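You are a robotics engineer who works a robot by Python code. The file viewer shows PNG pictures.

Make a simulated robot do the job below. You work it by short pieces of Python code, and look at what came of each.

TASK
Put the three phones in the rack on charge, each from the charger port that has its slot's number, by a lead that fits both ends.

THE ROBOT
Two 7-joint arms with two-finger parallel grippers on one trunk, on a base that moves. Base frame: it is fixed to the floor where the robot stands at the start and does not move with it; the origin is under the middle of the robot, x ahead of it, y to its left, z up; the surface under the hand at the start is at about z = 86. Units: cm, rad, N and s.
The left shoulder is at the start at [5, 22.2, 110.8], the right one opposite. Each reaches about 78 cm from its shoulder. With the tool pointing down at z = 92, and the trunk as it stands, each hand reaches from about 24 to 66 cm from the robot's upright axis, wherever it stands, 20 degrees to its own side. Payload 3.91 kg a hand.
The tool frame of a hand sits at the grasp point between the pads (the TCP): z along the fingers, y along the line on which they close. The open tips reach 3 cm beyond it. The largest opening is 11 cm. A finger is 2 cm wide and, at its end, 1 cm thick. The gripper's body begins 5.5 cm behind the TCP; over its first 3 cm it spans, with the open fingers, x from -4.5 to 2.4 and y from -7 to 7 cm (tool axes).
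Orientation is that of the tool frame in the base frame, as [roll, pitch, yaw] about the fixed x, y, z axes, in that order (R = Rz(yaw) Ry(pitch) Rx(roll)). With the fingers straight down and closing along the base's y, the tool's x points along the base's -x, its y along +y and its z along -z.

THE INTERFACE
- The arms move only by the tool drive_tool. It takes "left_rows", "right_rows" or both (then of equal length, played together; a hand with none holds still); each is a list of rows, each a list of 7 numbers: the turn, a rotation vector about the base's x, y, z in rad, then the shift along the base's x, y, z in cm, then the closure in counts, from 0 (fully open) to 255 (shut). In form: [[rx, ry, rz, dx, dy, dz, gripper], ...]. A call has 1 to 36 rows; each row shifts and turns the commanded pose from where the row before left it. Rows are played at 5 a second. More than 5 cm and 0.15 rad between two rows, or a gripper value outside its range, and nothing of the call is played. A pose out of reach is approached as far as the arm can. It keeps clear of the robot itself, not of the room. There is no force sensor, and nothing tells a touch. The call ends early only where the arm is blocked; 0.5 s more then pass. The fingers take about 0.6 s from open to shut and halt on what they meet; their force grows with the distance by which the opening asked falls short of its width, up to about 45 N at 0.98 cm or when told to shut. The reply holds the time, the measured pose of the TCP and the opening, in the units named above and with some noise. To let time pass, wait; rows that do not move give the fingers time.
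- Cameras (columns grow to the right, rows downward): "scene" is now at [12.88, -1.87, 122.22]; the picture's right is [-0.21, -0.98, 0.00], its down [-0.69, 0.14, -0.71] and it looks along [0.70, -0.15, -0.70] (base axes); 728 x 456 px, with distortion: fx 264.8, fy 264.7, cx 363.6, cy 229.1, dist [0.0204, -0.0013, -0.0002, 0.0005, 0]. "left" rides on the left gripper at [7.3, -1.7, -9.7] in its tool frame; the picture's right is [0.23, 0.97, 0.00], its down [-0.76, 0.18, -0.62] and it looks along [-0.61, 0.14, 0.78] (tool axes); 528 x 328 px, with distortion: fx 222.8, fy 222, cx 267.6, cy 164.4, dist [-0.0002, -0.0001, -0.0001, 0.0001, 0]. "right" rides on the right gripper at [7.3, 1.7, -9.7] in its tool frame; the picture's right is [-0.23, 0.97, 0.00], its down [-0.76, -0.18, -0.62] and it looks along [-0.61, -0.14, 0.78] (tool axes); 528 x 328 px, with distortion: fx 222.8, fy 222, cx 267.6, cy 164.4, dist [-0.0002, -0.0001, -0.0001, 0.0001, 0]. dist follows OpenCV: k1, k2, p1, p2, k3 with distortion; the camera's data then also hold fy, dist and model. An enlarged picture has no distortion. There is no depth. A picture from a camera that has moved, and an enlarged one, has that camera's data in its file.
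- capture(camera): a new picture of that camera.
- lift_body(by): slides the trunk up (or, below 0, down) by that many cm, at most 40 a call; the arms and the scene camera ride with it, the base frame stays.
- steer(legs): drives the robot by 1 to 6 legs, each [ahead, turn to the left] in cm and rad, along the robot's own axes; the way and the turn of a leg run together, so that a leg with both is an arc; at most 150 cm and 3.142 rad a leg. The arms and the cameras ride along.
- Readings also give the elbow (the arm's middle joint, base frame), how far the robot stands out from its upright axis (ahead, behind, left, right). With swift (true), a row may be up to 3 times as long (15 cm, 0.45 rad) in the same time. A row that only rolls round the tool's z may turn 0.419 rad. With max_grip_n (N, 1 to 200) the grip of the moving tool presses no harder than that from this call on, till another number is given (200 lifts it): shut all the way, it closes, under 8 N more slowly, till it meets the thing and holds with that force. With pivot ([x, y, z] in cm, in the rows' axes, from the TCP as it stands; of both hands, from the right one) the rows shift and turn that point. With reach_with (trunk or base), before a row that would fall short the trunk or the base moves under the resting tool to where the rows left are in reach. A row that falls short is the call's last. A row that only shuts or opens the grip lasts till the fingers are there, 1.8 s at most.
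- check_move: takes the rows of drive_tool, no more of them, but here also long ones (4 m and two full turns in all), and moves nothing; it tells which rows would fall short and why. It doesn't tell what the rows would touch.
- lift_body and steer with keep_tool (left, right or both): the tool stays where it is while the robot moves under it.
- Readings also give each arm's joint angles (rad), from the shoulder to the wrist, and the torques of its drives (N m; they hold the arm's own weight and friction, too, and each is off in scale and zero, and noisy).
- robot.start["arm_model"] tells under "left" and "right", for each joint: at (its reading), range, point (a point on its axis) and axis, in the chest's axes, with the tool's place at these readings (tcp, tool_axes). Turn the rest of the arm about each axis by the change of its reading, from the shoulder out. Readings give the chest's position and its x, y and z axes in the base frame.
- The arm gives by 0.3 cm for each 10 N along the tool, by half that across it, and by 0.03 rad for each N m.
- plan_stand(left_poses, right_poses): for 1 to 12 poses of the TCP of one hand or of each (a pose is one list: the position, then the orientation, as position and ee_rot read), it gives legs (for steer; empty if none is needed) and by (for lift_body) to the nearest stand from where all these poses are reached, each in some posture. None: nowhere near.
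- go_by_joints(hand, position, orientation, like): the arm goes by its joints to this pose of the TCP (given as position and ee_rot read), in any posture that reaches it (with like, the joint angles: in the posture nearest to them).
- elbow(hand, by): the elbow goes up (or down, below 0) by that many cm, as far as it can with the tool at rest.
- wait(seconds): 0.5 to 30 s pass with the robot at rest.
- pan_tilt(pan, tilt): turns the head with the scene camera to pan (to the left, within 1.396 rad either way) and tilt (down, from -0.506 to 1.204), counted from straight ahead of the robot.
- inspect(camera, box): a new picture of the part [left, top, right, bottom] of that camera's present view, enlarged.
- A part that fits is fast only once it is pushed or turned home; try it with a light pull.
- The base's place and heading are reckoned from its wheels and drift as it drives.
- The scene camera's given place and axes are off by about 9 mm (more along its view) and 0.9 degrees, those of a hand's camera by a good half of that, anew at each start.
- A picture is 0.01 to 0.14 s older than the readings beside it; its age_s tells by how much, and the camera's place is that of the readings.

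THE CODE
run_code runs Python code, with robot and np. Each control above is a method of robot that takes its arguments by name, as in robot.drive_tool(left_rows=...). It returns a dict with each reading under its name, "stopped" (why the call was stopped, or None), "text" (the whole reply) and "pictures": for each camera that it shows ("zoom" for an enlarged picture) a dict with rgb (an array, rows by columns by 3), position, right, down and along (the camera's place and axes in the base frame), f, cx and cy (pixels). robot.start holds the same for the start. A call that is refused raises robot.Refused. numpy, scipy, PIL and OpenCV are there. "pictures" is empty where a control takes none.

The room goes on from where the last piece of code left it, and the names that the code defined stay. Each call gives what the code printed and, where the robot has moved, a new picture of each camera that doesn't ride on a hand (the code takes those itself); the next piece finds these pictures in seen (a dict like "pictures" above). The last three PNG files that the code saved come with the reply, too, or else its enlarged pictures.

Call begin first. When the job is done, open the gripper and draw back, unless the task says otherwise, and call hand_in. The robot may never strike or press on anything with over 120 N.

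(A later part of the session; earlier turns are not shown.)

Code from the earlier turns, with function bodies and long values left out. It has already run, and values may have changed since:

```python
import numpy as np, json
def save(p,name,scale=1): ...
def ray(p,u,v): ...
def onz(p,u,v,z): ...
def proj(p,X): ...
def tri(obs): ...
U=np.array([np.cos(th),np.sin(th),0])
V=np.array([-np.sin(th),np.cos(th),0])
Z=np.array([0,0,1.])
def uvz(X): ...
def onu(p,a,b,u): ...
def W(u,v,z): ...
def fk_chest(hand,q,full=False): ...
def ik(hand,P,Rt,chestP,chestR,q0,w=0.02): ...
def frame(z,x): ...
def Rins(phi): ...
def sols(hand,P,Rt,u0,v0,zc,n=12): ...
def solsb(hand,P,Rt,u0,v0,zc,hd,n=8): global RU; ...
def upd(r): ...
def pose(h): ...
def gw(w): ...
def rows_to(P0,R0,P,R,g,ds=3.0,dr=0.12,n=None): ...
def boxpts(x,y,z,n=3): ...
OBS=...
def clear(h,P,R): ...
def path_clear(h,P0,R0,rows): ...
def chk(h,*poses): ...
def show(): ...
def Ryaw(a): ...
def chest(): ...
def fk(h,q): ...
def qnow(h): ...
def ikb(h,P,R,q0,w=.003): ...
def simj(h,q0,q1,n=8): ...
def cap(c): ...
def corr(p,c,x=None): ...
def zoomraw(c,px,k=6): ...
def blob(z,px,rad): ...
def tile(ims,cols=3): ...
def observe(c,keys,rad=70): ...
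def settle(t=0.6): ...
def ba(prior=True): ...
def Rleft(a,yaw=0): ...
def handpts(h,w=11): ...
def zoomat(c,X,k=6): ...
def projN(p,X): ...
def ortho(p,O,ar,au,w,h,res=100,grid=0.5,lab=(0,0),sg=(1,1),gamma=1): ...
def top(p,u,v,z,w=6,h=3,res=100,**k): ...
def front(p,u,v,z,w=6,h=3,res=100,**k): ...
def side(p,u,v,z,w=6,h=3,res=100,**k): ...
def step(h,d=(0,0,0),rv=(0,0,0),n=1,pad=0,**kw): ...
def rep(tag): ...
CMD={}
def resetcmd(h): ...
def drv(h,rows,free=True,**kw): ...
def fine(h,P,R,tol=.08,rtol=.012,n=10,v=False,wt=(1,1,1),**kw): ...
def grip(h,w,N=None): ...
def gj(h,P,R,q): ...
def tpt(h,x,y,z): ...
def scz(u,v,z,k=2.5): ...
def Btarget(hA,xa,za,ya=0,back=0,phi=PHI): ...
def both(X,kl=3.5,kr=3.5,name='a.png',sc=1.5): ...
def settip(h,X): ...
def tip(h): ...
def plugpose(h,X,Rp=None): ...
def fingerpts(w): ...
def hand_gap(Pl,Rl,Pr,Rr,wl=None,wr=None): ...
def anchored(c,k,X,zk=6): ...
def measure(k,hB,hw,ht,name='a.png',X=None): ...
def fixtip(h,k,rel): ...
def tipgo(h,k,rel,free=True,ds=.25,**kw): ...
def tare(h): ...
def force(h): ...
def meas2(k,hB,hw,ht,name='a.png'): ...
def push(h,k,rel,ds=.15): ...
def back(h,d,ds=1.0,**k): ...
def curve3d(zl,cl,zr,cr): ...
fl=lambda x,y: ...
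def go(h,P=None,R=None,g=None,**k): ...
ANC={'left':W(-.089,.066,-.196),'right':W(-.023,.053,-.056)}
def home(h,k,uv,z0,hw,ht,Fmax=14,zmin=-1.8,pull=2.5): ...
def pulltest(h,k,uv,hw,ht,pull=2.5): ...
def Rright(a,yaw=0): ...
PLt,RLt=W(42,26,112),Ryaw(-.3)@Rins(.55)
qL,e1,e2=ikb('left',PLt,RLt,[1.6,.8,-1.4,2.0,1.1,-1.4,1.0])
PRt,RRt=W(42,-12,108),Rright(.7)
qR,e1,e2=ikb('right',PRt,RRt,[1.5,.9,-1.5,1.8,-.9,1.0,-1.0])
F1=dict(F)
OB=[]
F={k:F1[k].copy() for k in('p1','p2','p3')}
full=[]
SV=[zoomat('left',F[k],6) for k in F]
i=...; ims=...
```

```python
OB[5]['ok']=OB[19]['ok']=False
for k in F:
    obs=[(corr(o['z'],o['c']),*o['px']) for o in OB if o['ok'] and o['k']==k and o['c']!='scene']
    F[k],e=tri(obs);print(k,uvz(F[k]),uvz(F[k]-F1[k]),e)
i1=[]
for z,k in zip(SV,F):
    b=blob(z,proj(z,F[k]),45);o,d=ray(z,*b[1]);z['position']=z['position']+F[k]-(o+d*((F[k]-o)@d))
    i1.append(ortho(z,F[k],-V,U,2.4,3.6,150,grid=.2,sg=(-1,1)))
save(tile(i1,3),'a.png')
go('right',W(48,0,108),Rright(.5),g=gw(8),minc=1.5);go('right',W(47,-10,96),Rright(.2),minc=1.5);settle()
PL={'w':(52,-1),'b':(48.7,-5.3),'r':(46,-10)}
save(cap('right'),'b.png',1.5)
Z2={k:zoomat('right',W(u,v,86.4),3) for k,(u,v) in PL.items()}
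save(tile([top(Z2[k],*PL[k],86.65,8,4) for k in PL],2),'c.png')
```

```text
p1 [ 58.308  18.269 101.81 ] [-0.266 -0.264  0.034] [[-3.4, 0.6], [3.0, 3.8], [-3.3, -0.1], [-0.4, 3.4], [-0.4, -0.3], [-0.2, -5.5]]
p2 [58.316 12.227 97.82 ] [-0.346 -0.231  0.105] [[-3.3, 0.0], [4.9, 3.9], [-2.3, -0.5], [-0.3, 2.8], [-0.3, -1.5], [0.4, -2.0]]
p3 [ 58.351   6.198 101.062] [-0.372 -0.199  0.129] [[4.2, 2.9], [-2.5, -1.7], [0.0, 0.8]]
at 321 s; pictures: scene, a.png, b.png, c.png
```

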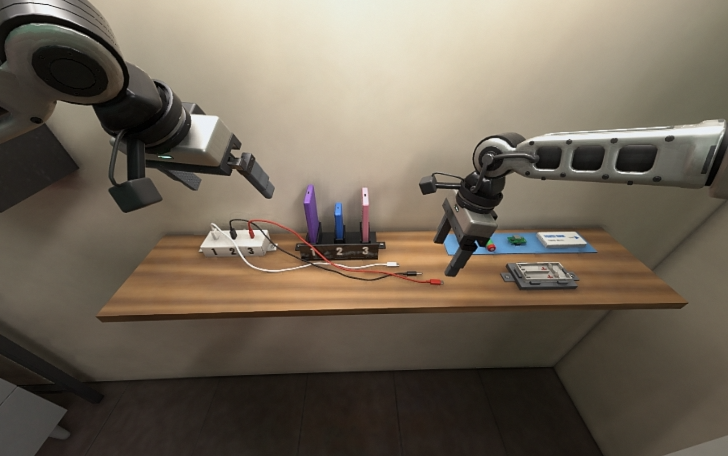

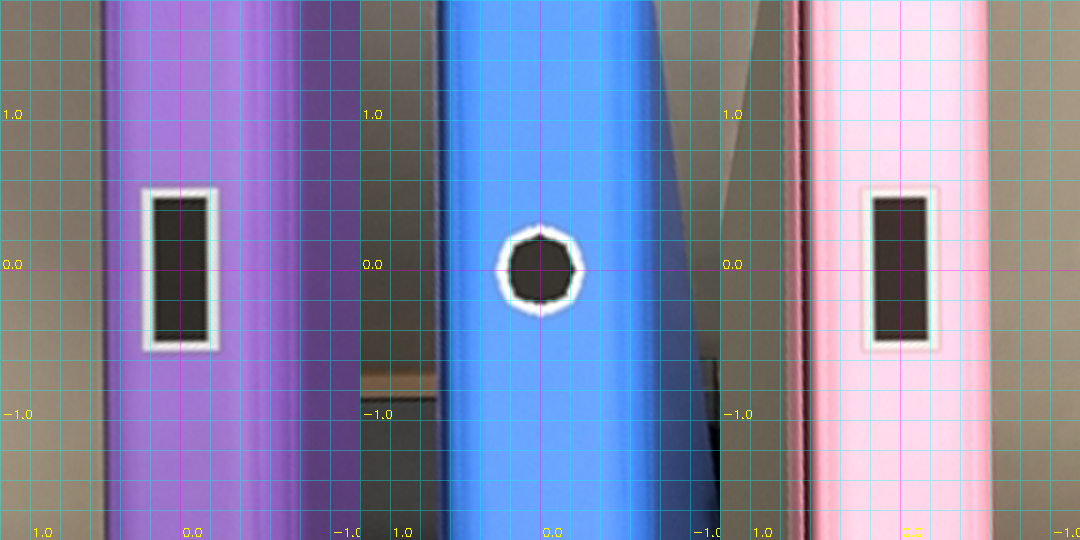

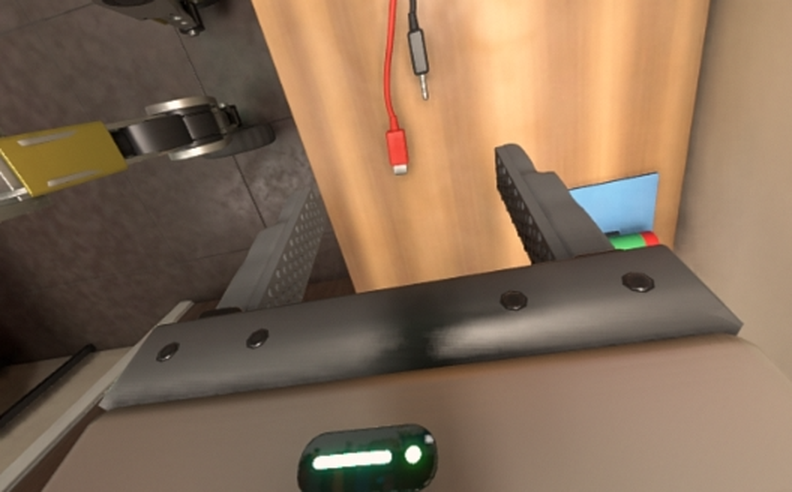

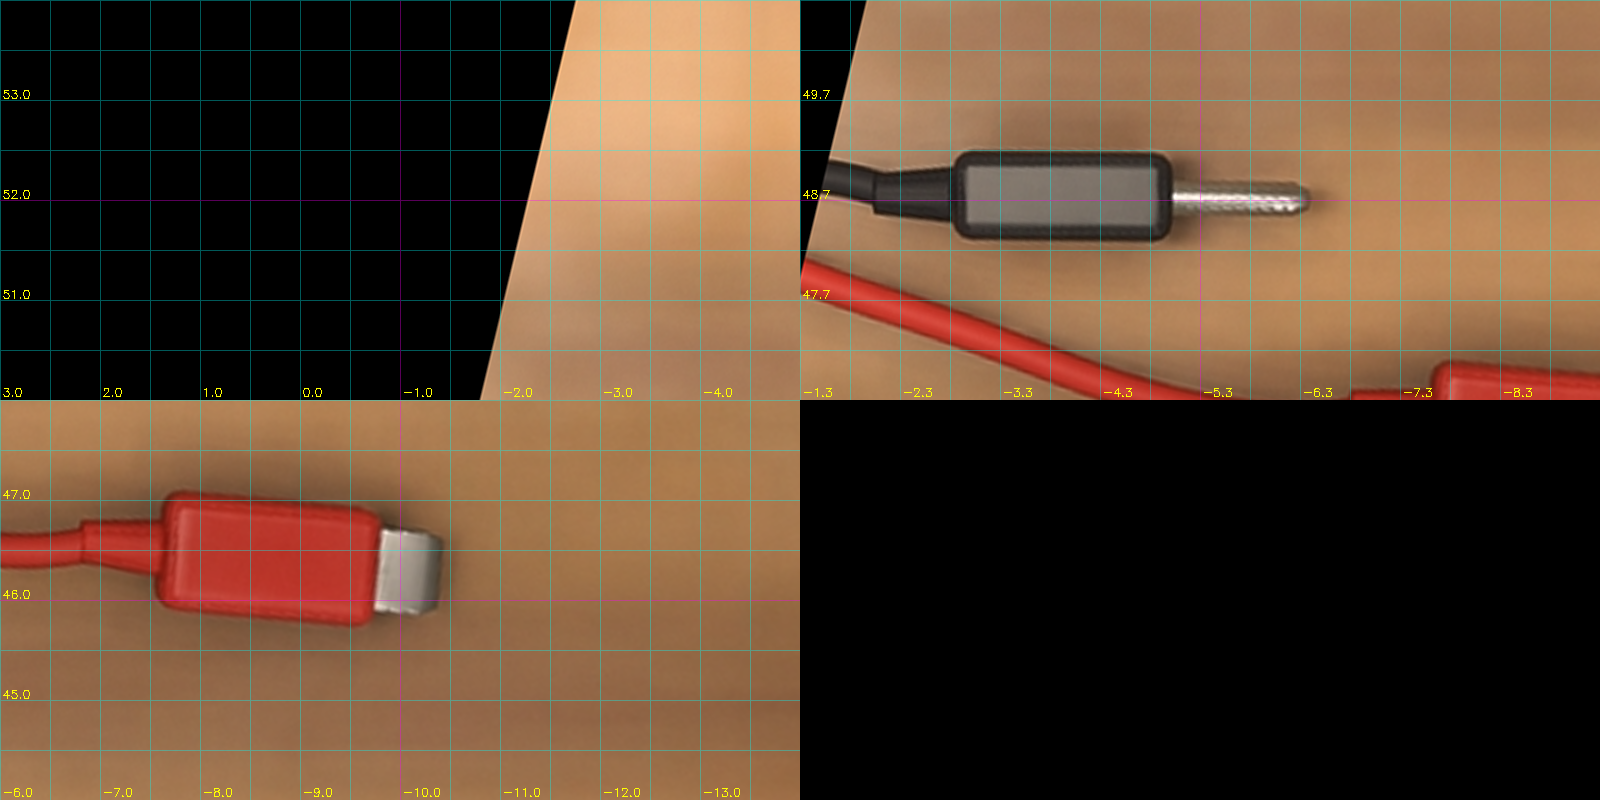

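```python
OBS['wall']=((62.7,99),(-200,200),(0,250))
OBS['ph1']=((54.4,62.2),(17.5,18.9),(86,101.9));OBS['ph2']=((55.5,61.2),(11.4,13),(86,97.9));OBS['ph3']=((54.6,62),(5.5,6.9),(86,101.1))
OBS['rack']=((52.8,62.5),(2.5,21.5),(86,91.5))
Rg=Rright(0,-.083)
go('right',W(46.3,-10.02,92.5),Rg,g=gw(2.2))
for zz in(91,90.6,90.3): go('right',W(46.3,-10.02,zz),Rg,ds=1)
zr=zoomat('right',W(46.3,-9,86.65),3.5)
save(top(zr,46.3,-9,86.65,6,4,150),'c.png');show()
```

```text
left [ 44.013  27.055 112.94 ] z [ 0.514 -0.103 -0.851] x [-0.834  0.172 -0.524] w 10.99 q [ 1.522  0.974 -1.173  2.07   1.283 -1.553  0.871] el [ 21.021  53.057 119.78 ]
right [ 46.22  -10.023  90.27 ] z [ 0.001 -0.002 -1.   ] x [ 0.083  0.997 -0.002] w 2.22 q [ 1.691  0.492 -2.122  1.438 -1.384  1.101 -0.644] el [ 27.757 -27.85  122.18 ]
chest [-1.38, 8.35, 119.76] t 324.0
at 324 s; pictures: scene, c.png
```

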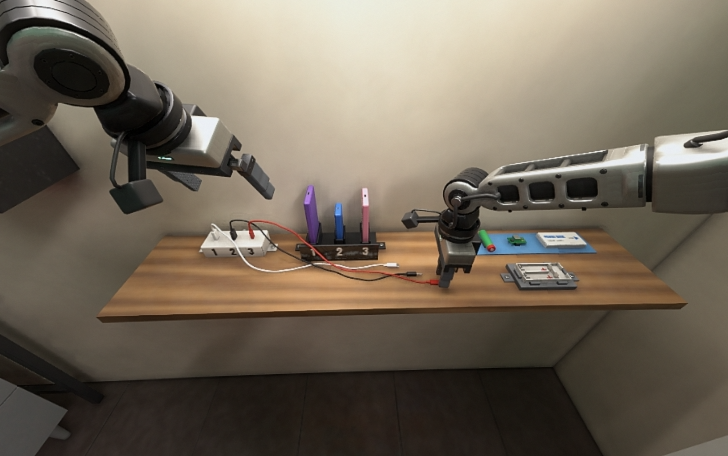

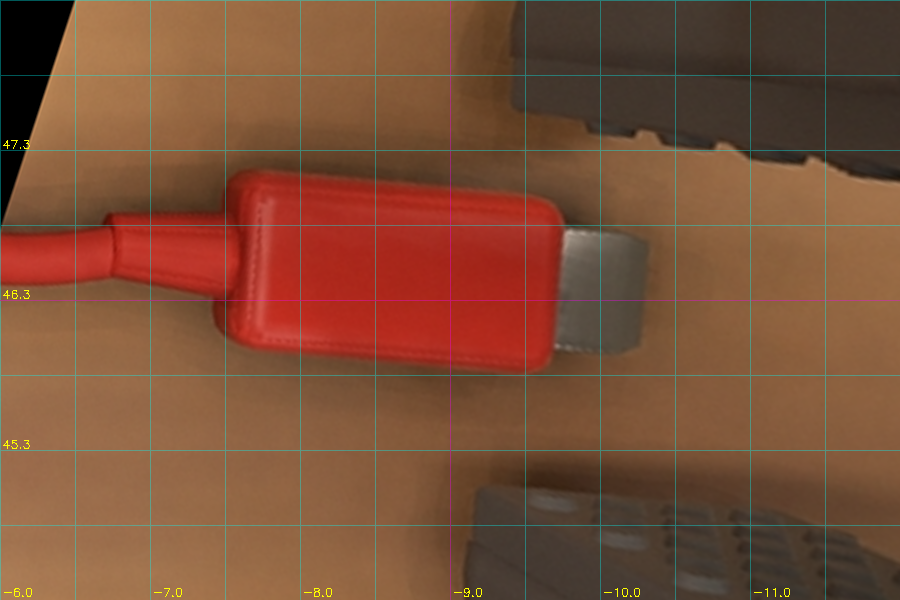

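```python
fine('right',W(46.37,-9.98,89.13),Rg,tol=.09,n=14);Pg=uvz(pose('right')[0]);print(Pg)
grip('right',0,25)
go('right',W(46.2,-9,92),Rg,ds=1)
save(zoomat('right',tpt('right',1.2,0,2.5),3.5),'c.png')
go('right',W(45.5,-3,96),Rright(.7),dr=.08,ds=1.5)
go('right',W(45,3,99),Rright(np.pi/2),dr=.08,ds=1.5)
save(scz(50,16,94,2),'b.png',1.5);show()
za=Pg[2]-86.33
PB,RB=Btarget('right',.85,za,back=3.0)
chk('left',(W(39,14,109),RB),(PB,RB))
```

```text
right fine 13 err [0.003 0.005 0.02 ] [ 0.006 -0.002 -0.001]
[46.373 -9.975 89.15 ]
right width 1.09
left [ 44.013  27.055 112.94 ] z [ 0.513 -0.103 -0.852] x [-0.834  0.172 -0.524] w 10.99 q [ 1.508  0.97  -1.154  2.07   1.279 -1.566  0.867] el [ 21.033  52.72  119.36 ]
right [45.178  2.947 99.15 ] z [-0.003  1.     0.   ] x [-0.004 -0.     1.   ] w 1.09 q [ 0.918  0.618 -1.211  1.314 -0.372  0.97  -1.785] el [ 21.231 -30.868 104.71 ]
chest [-1.53, 8.47, 119.84] t 338.6
clear (np.float64(18.0), 'wall') clear (np.float64(17.5), 'ph3') every row is in reach
at 339 s; pictures: scene, c.png, b.png
```

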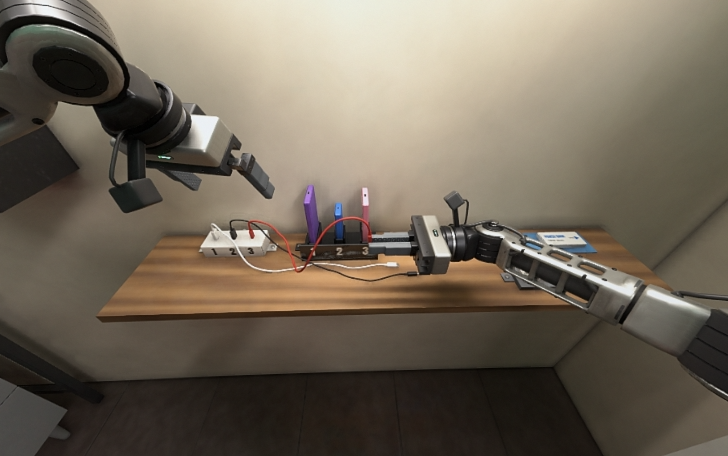

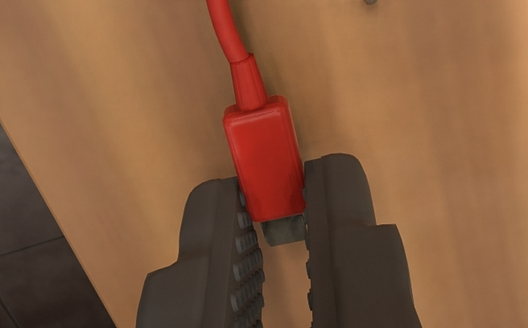

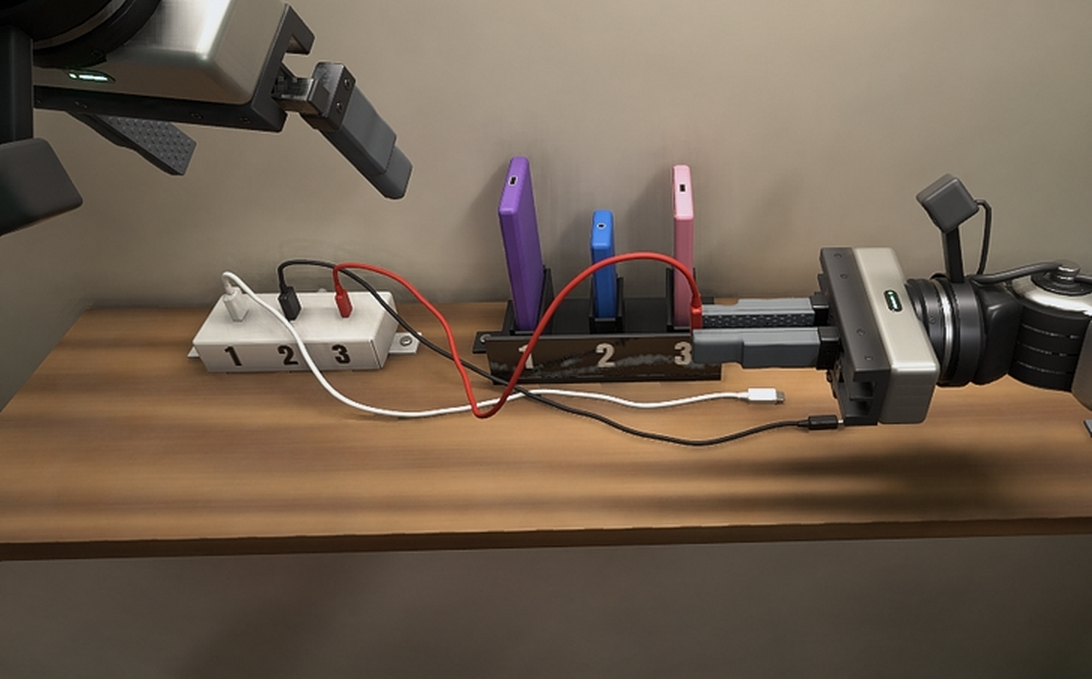

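```python
go('left',W(38,12,110),RB,g=gw(2.2));go('left',W(39,6,107),RB);go('left',PB,RB,ds=1.5)
X=tpt('right',1.6,0,za);zl,zr=both(X);u_,v_,z_=uvz(X);print(za,uvz(X))
save(tile([side(zr,u_,v_-.32,z_,5,5,gamma=.8),front(zl,u_-.58,v_,z_,5,5,gamma=.8)],2),'b.png',1.3);show()
```

```text
2.8200000000000074 [ 45.168   5.78  100.768]
left [ 41.64    5.831 104.91 ] z [ 0.708  0.005 -0.707] x [-0.707 -0.    -0.708] w 2.21 q [ 1.58   0.248 -1.618  1.977  0.789 -1.676  1.735] el [ 31.586  34.38  119.59 ]
right [45.185  2.959 99.17 ] z [-0.005  1.    -0.001] x [-0.003  0.001  1.   ] w 1.09 q [ 0.935  0.625 -1.23   1.321 -0.354  0.962 -1.791] el [ 21.393 -31.148 105.09 ]
chest [-1.4, 8.32, 119.52] t 343.7
at 344 s; pictures: scene, a.png, b.png
```

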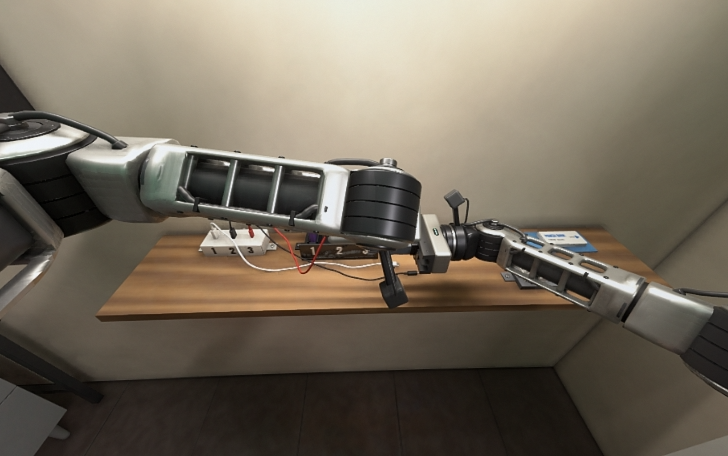

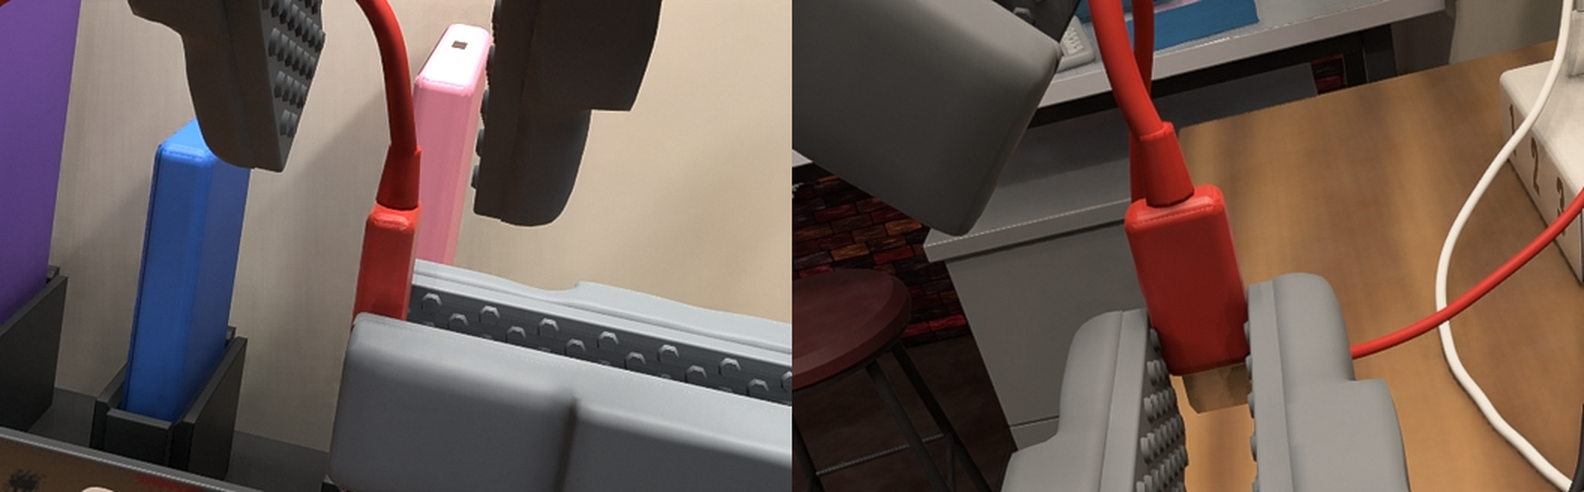

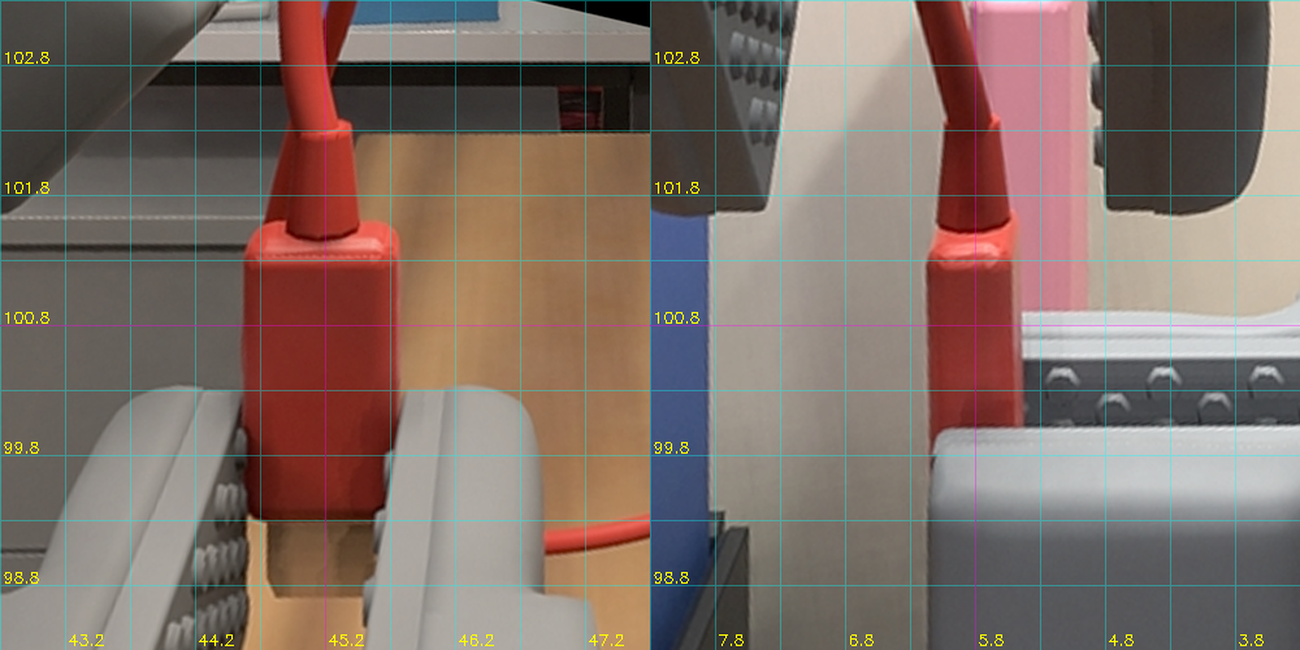

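```python
for b in(.9,.7,.5): go('left',*Btarget('right',.82,2.84,back=b),ds=.8)
PB,RB=Btarget('right',.82,2.84);fine('left',PB,RB,tol=.09,wt=(.8,1,.8),n=14)
zl,zr=both(X)
print(uvz(X),'apex',uvz(tpt('left',1,0,3)))
save(tile([side(zr,u_,v_-.32,z_,5,5,gamma=.8),front(zl,u_-.58,v_,z_,5,5,gamma=.8)],2),'b.png',1.3)
```

```text
left fine 2 err [-0.034 -0.061 -0.066] [0.003 0.002 0.005]
[ 45.168   5.78  100.768] apex [45.119  5.762 99.918]
at 347 s; pictures: scene, a.png, b.png
```

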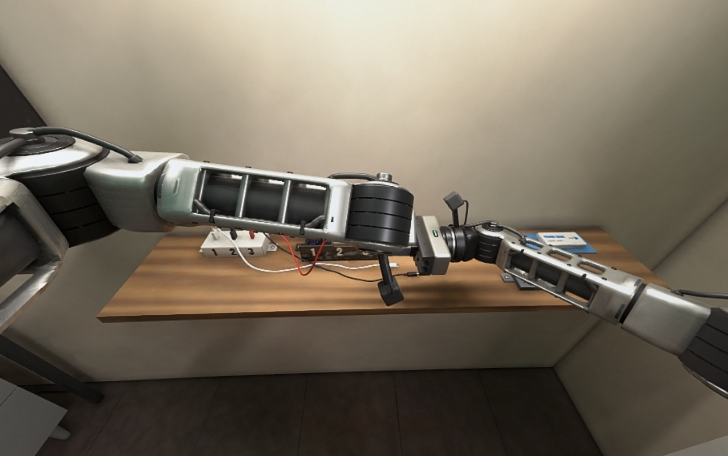

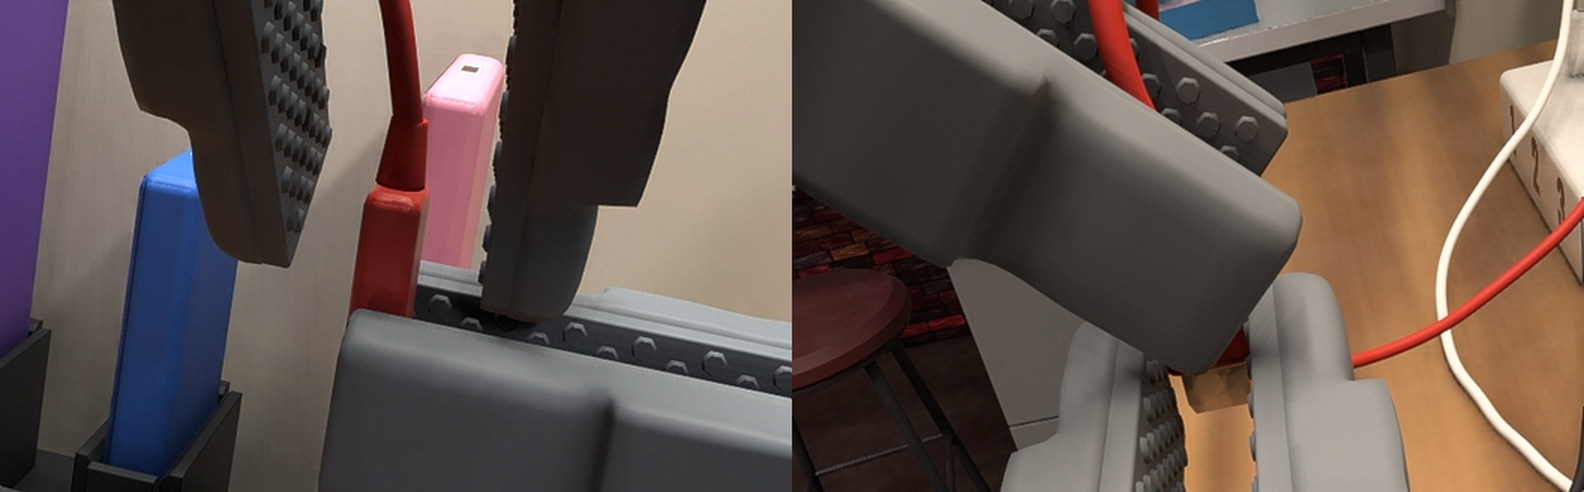

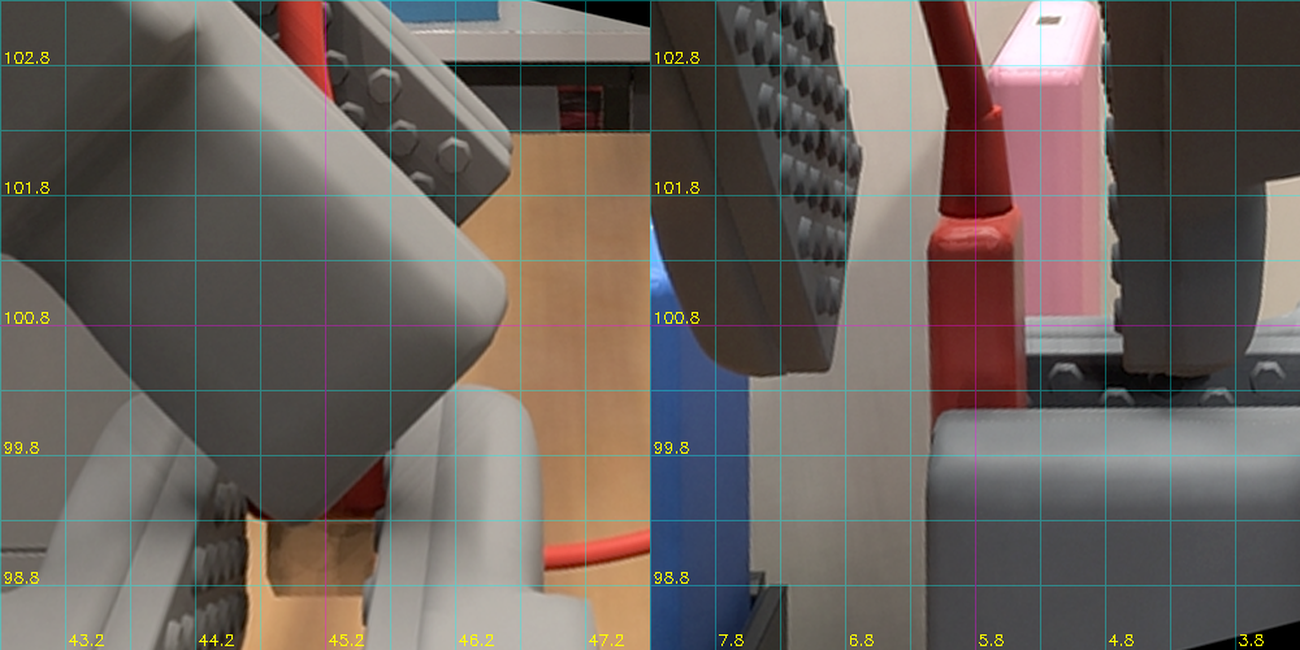

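```python
grip('left',0,40);grip('right',2.4)
go('right',CMD['right'][0]+W(0,0,-.5),ds=.5)
go('right',CMD['right'][0]+W(0,-4,0),ds=1)
Xb=tpt('left',1,0,3)
zl,zr=both(Xb,name='b.png')
u_,v_,z_=uvz(Xb);print(uvz(Xb))
save(tile([side(zr,u_,v_-.12,z_,5,5,gamma=.8),front(zl,u_-.42,v_,z_,5,5,gamma=.8)],2),'c.png',1.3);show()
```

```text
left width 0.56
right width 2.39
[45.13   5.732 99.872]
left [ 43.714   5.737 102.7  ] z [ 0.708 -0.002 -0.707] x [-0.707  0.002 -0.708] w 0.56 q [ 1.541  0.253 -1.665  1.908  0.731 -1.59   1.712] el [ 31.695  34.521 119.09 ]
right [45.139 -1.05  98.42 ] z [-0.003  1.    -0.   ] x [-0.005  0.     1.   ] w 2.39 q [ 0.906  0.682 -1.201  1.281 -0.342  1.063 -1.819] el [ 20.081 -32.297 105.4  ]
chest [-1.46, 8.3, 119.83] t 350.9
at 351 s; pictures: scene, b.png, c.png
```

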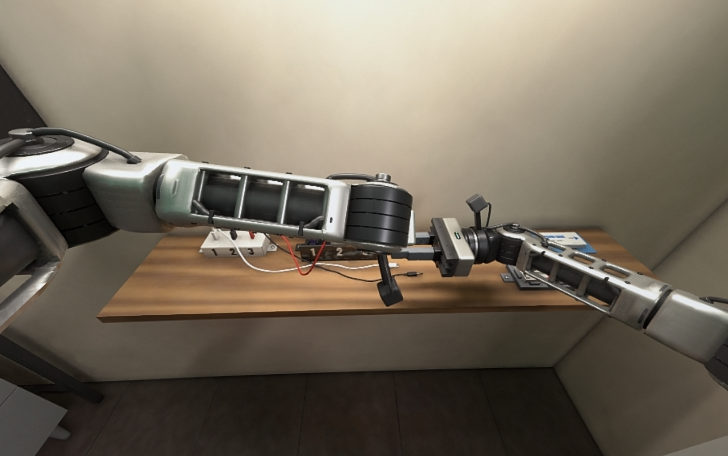

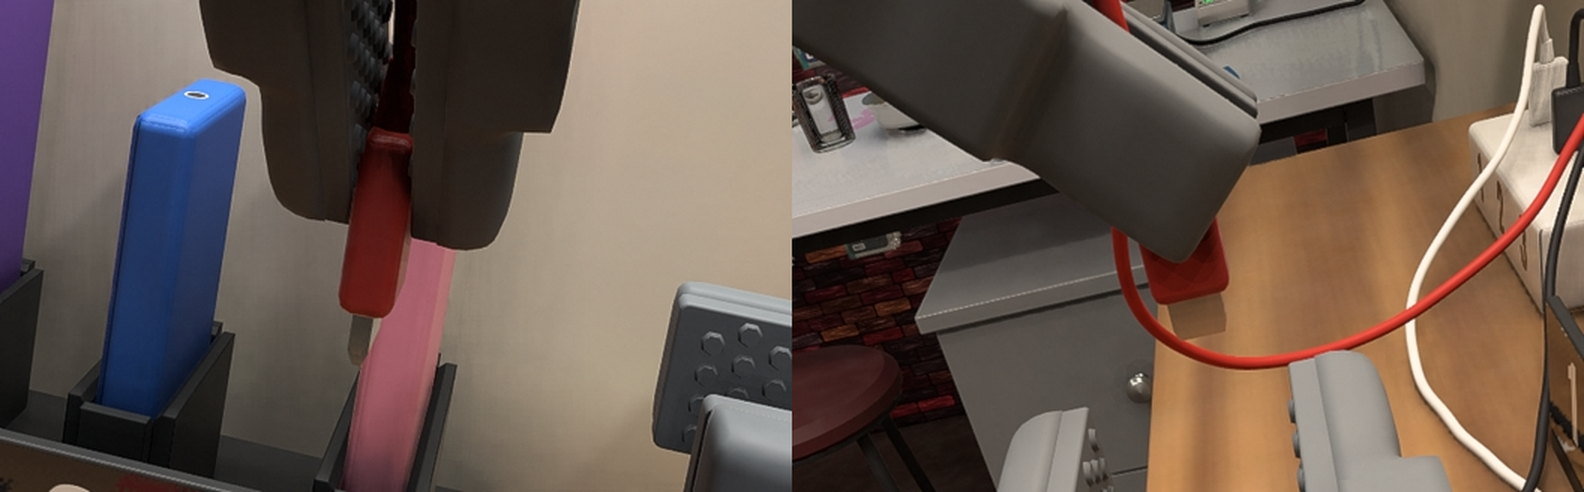

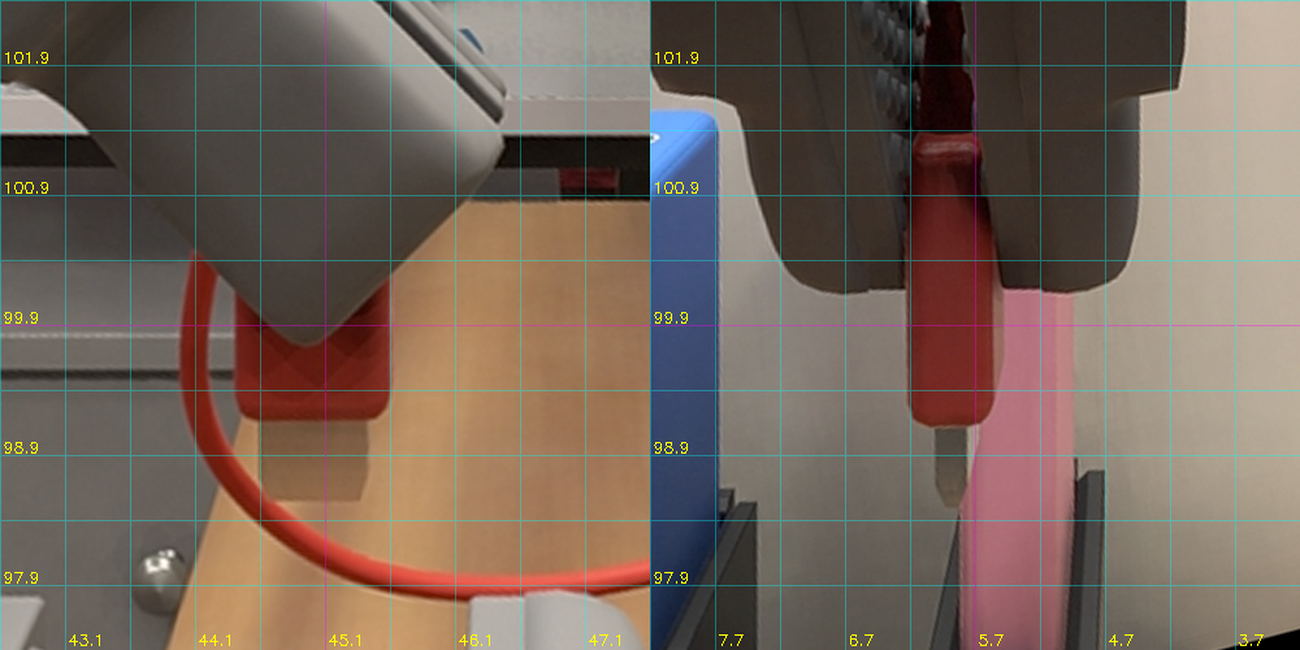

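```python
settip('left',W(45.06,5.78,98.5))
RP=Ryaw(.004)@np.c_[U,V,Z]
PB,RB=plugpose('left',F['p3']+W(0,0,-1),RP)
Pv,Rv=W(53.5,-7,105),Rright(1.5,-.3)
print(hand_gap(PB,RB,Pv,Rv,.6,5),clear('right',Pv,Rv))
chk('right',(W(46,-7,101),Rright(1.55,-.1)),(Pv,Rv))
go('right',W(46,-7,101),Rright(1.55,-.1),minc=1.5);go('right',Pv,Rv,g=gw(5),minc=1.5)
go('left',*plugpose('left',W(49,6,103),RP),ds=1.5)
go('left',*plugpose('left',F['p3']+W(0,0,1.8),RP),ds=1.2)
zl,zr=both(F['p3']+W(0,0,1.5),1.5,2);show()
```

```text
2.2921424455307595 (np.float64(4.1), 'wall')
clear (np.float64(6.3), 'shelf') clear (np.float64(4.1), 'wall') every row is in reach
left [ 56.986   6.142 107.08 ] z [ 0.708 -0.002 -0.707] x [-0.707  0.002 -0.708] w 0.56 q [ 1.581  0.187 -1.585  1.386  0.826 -1.319  1.326] el [ 32.164  32.545 120.65 ]
right [ 53.596  -6.948 104.93 ] z [ 0.291  0.955 -0.066] x [0.017 0.064 0.998] w 5.0 q [ 1.058  0.752 -1.178  1.222 -0.36   0.887 -1.648] el [ 20.822 -34.04  109.8  ]
chest [-1.43, 8.37, 120.41] t 356.8
at 357 s; pictures: scene, a.png
```

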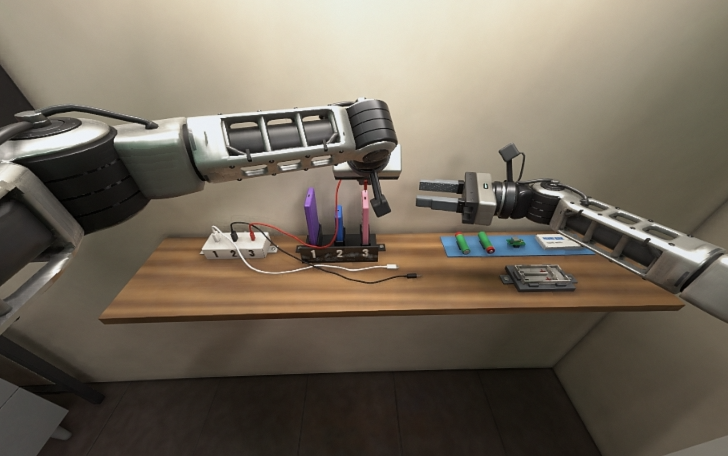

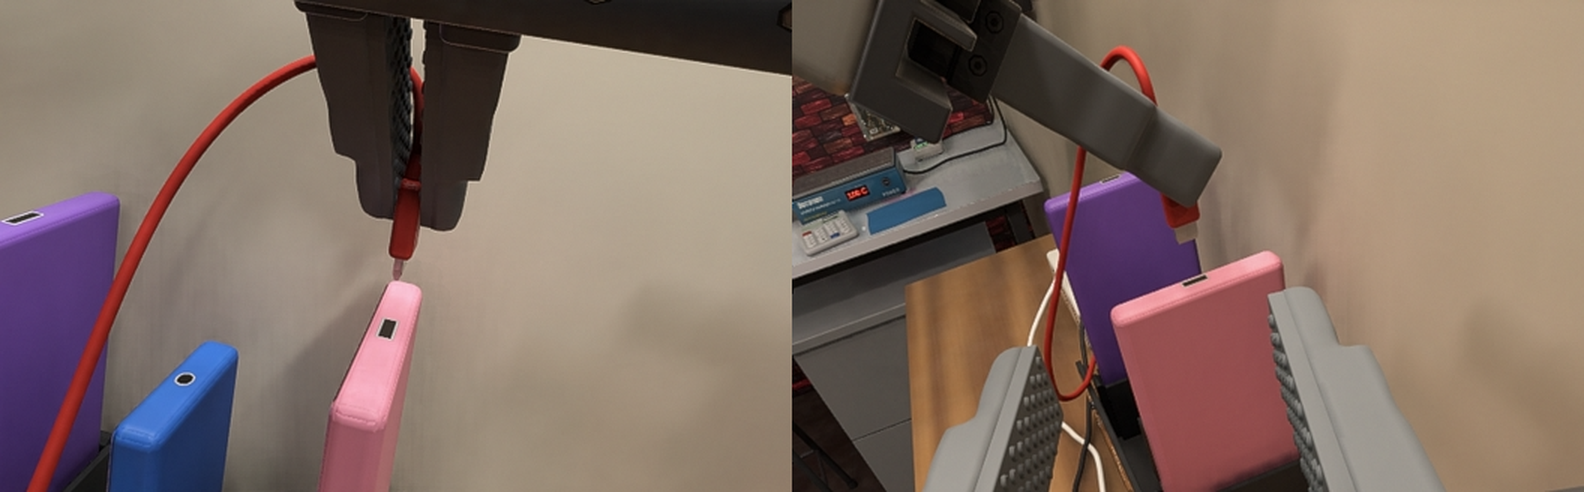

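```python
go('left',*plugpose('left',F['p3']+W(0,0,.9),RP),ds=.5)
go('left',*plugpose('left',F['p3']+W(0,0,.8),RP),ds=.5)
_anch=anchored
def anchored(c,k,X,zk=6):
    z=zoomat(c,X,zk);b=blob(z,proj(z,F[k]),45)
    if b is None: print('no blob',c);return z
    o,d=ray(z,*b[1]);e=F[k]-(o+d*((F[k]-o)@d));z=dict(z);z['position']=z['position']+e;ANC[c]=e;print(c,'anchor shift',uvz(e));return z
zA,zB=measure('p3','left',.42,.125)
```

```text
right anchor shift [ 0.005 -0.036 -0.069]
left anchor shift [-0.013  0.003 -0.024]
model tip rel [-0.041 -0.049  0.578] camA rel [ -6.121 -23.288  11.782] camB rel [-13.283  -1.56    6.911]
at 358 s; pictures: scene, a.png
```

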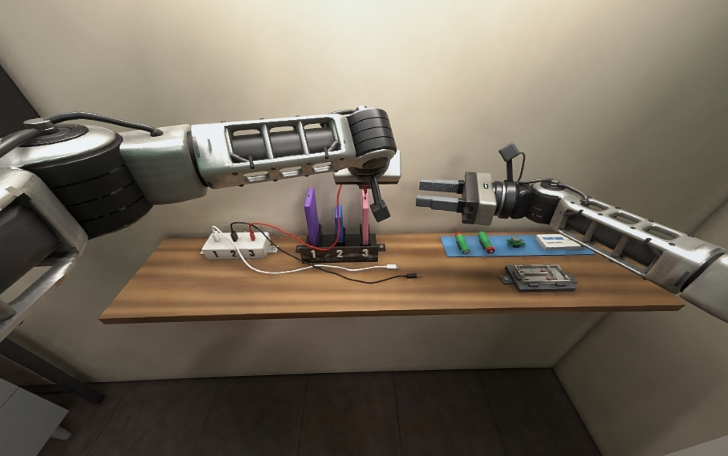

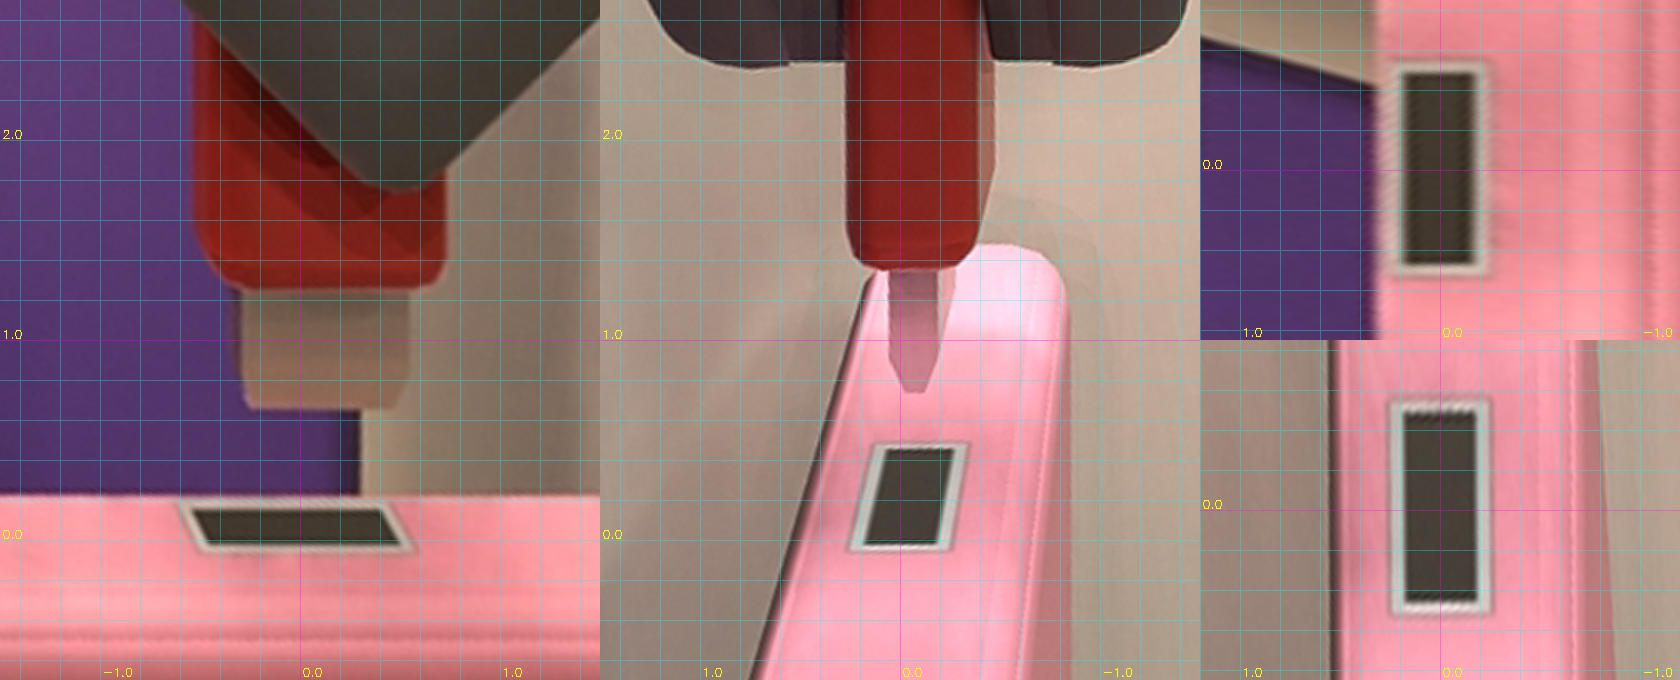

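```python
fixtip('left','p3',(.115,-.054,.66))
for zz in(.5,.35,.25): tipgo('left','p3',(0,0,zz))
tare('left')
for zz in(-.25,-.45):
    f=push('left','p3',(0,0,zz))
    if f[2]>5: break
meas2('p3','left',.42,.125)
```

```text
tip [-0.057 -0.066  0.5  ] cmd [0.  0.  0.5] rot err [-0.     0.    -0.004] tq [14.41, 1.04, 5.97, 0.24, -0.64, 0.05, 0.0]
tip [ 0.071 -0.085  0.32 ] cmd [0.   0.   0.35] rot err [ 0.     0.    -0.004] tq [14.64, 0.4, 5.73, -0.08, -0.64, 0.17, 0.03]
tip [0.028 0.007 0.26 ] cmd [0.   0.   0.25] rot err [ 0.    -0.    -0.004] tq [14.03, 0.34, 5.77, 0.14, -0.69, 0.05, 0.04]
cmd [ 0.    0.   -0.25] tip [ 0.055 -0.065 -0.002] F [0.4 0.2 4.2]
cmd [ 0.    0.   -0.45] tip [ 0.014 -0.014 -0.021] F [-0.1  0.6  7.2]
model tip rel [ 0.014 -0.014 -0.021]
at 362 s; pictures: scene, a.png
```

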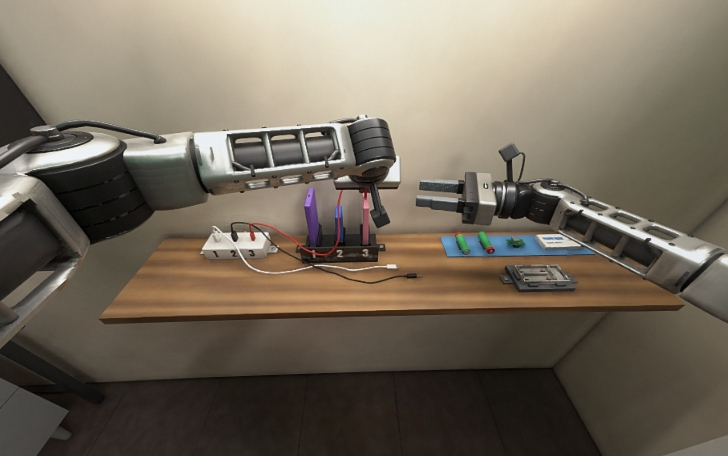

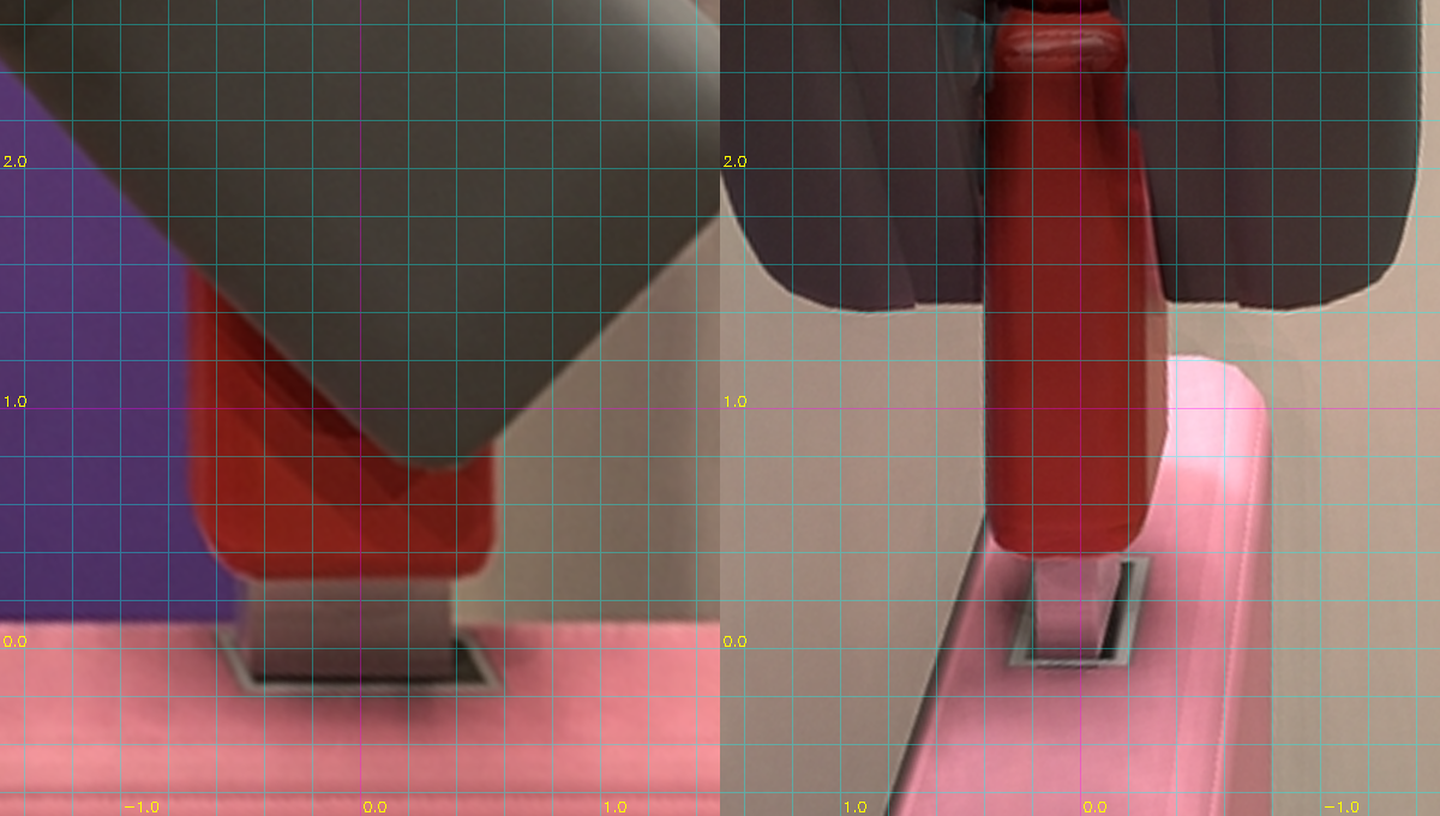

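```python
home('left','p3',(.04,-.03),-.65,.42,.125,Fmax=14,zmin=-1.6)
```

```text
cmd [ 0.04 -0.03 -0.65] tip [-0.049 -0.041 -0.116] F [0.3 0.7 8.8]
cmd [ 0.04 -0.03 -0.87] tip [ 0.033  0.07  -0.295] F [-0.7  0.8 11.2]
cmd [ 0.04 -0.03 -1.09] tip [ 0.052 -0.014 -0.535] F [0.  0.9 8.9]
cmd [ 0.04 -0.03 -1.31] tip [ 0.043 -0.025 -0.542] F [-0.5  0.9 12.8]
cmd [ 0.04 -0.03 -1.53] tip [ 0.063 -0.057 -0.542] F [-0.4  1.1 14.9]
model tip rel [ 0.063 -0.057 -0.542]
at 366 s; pictures: scene, a.png
```

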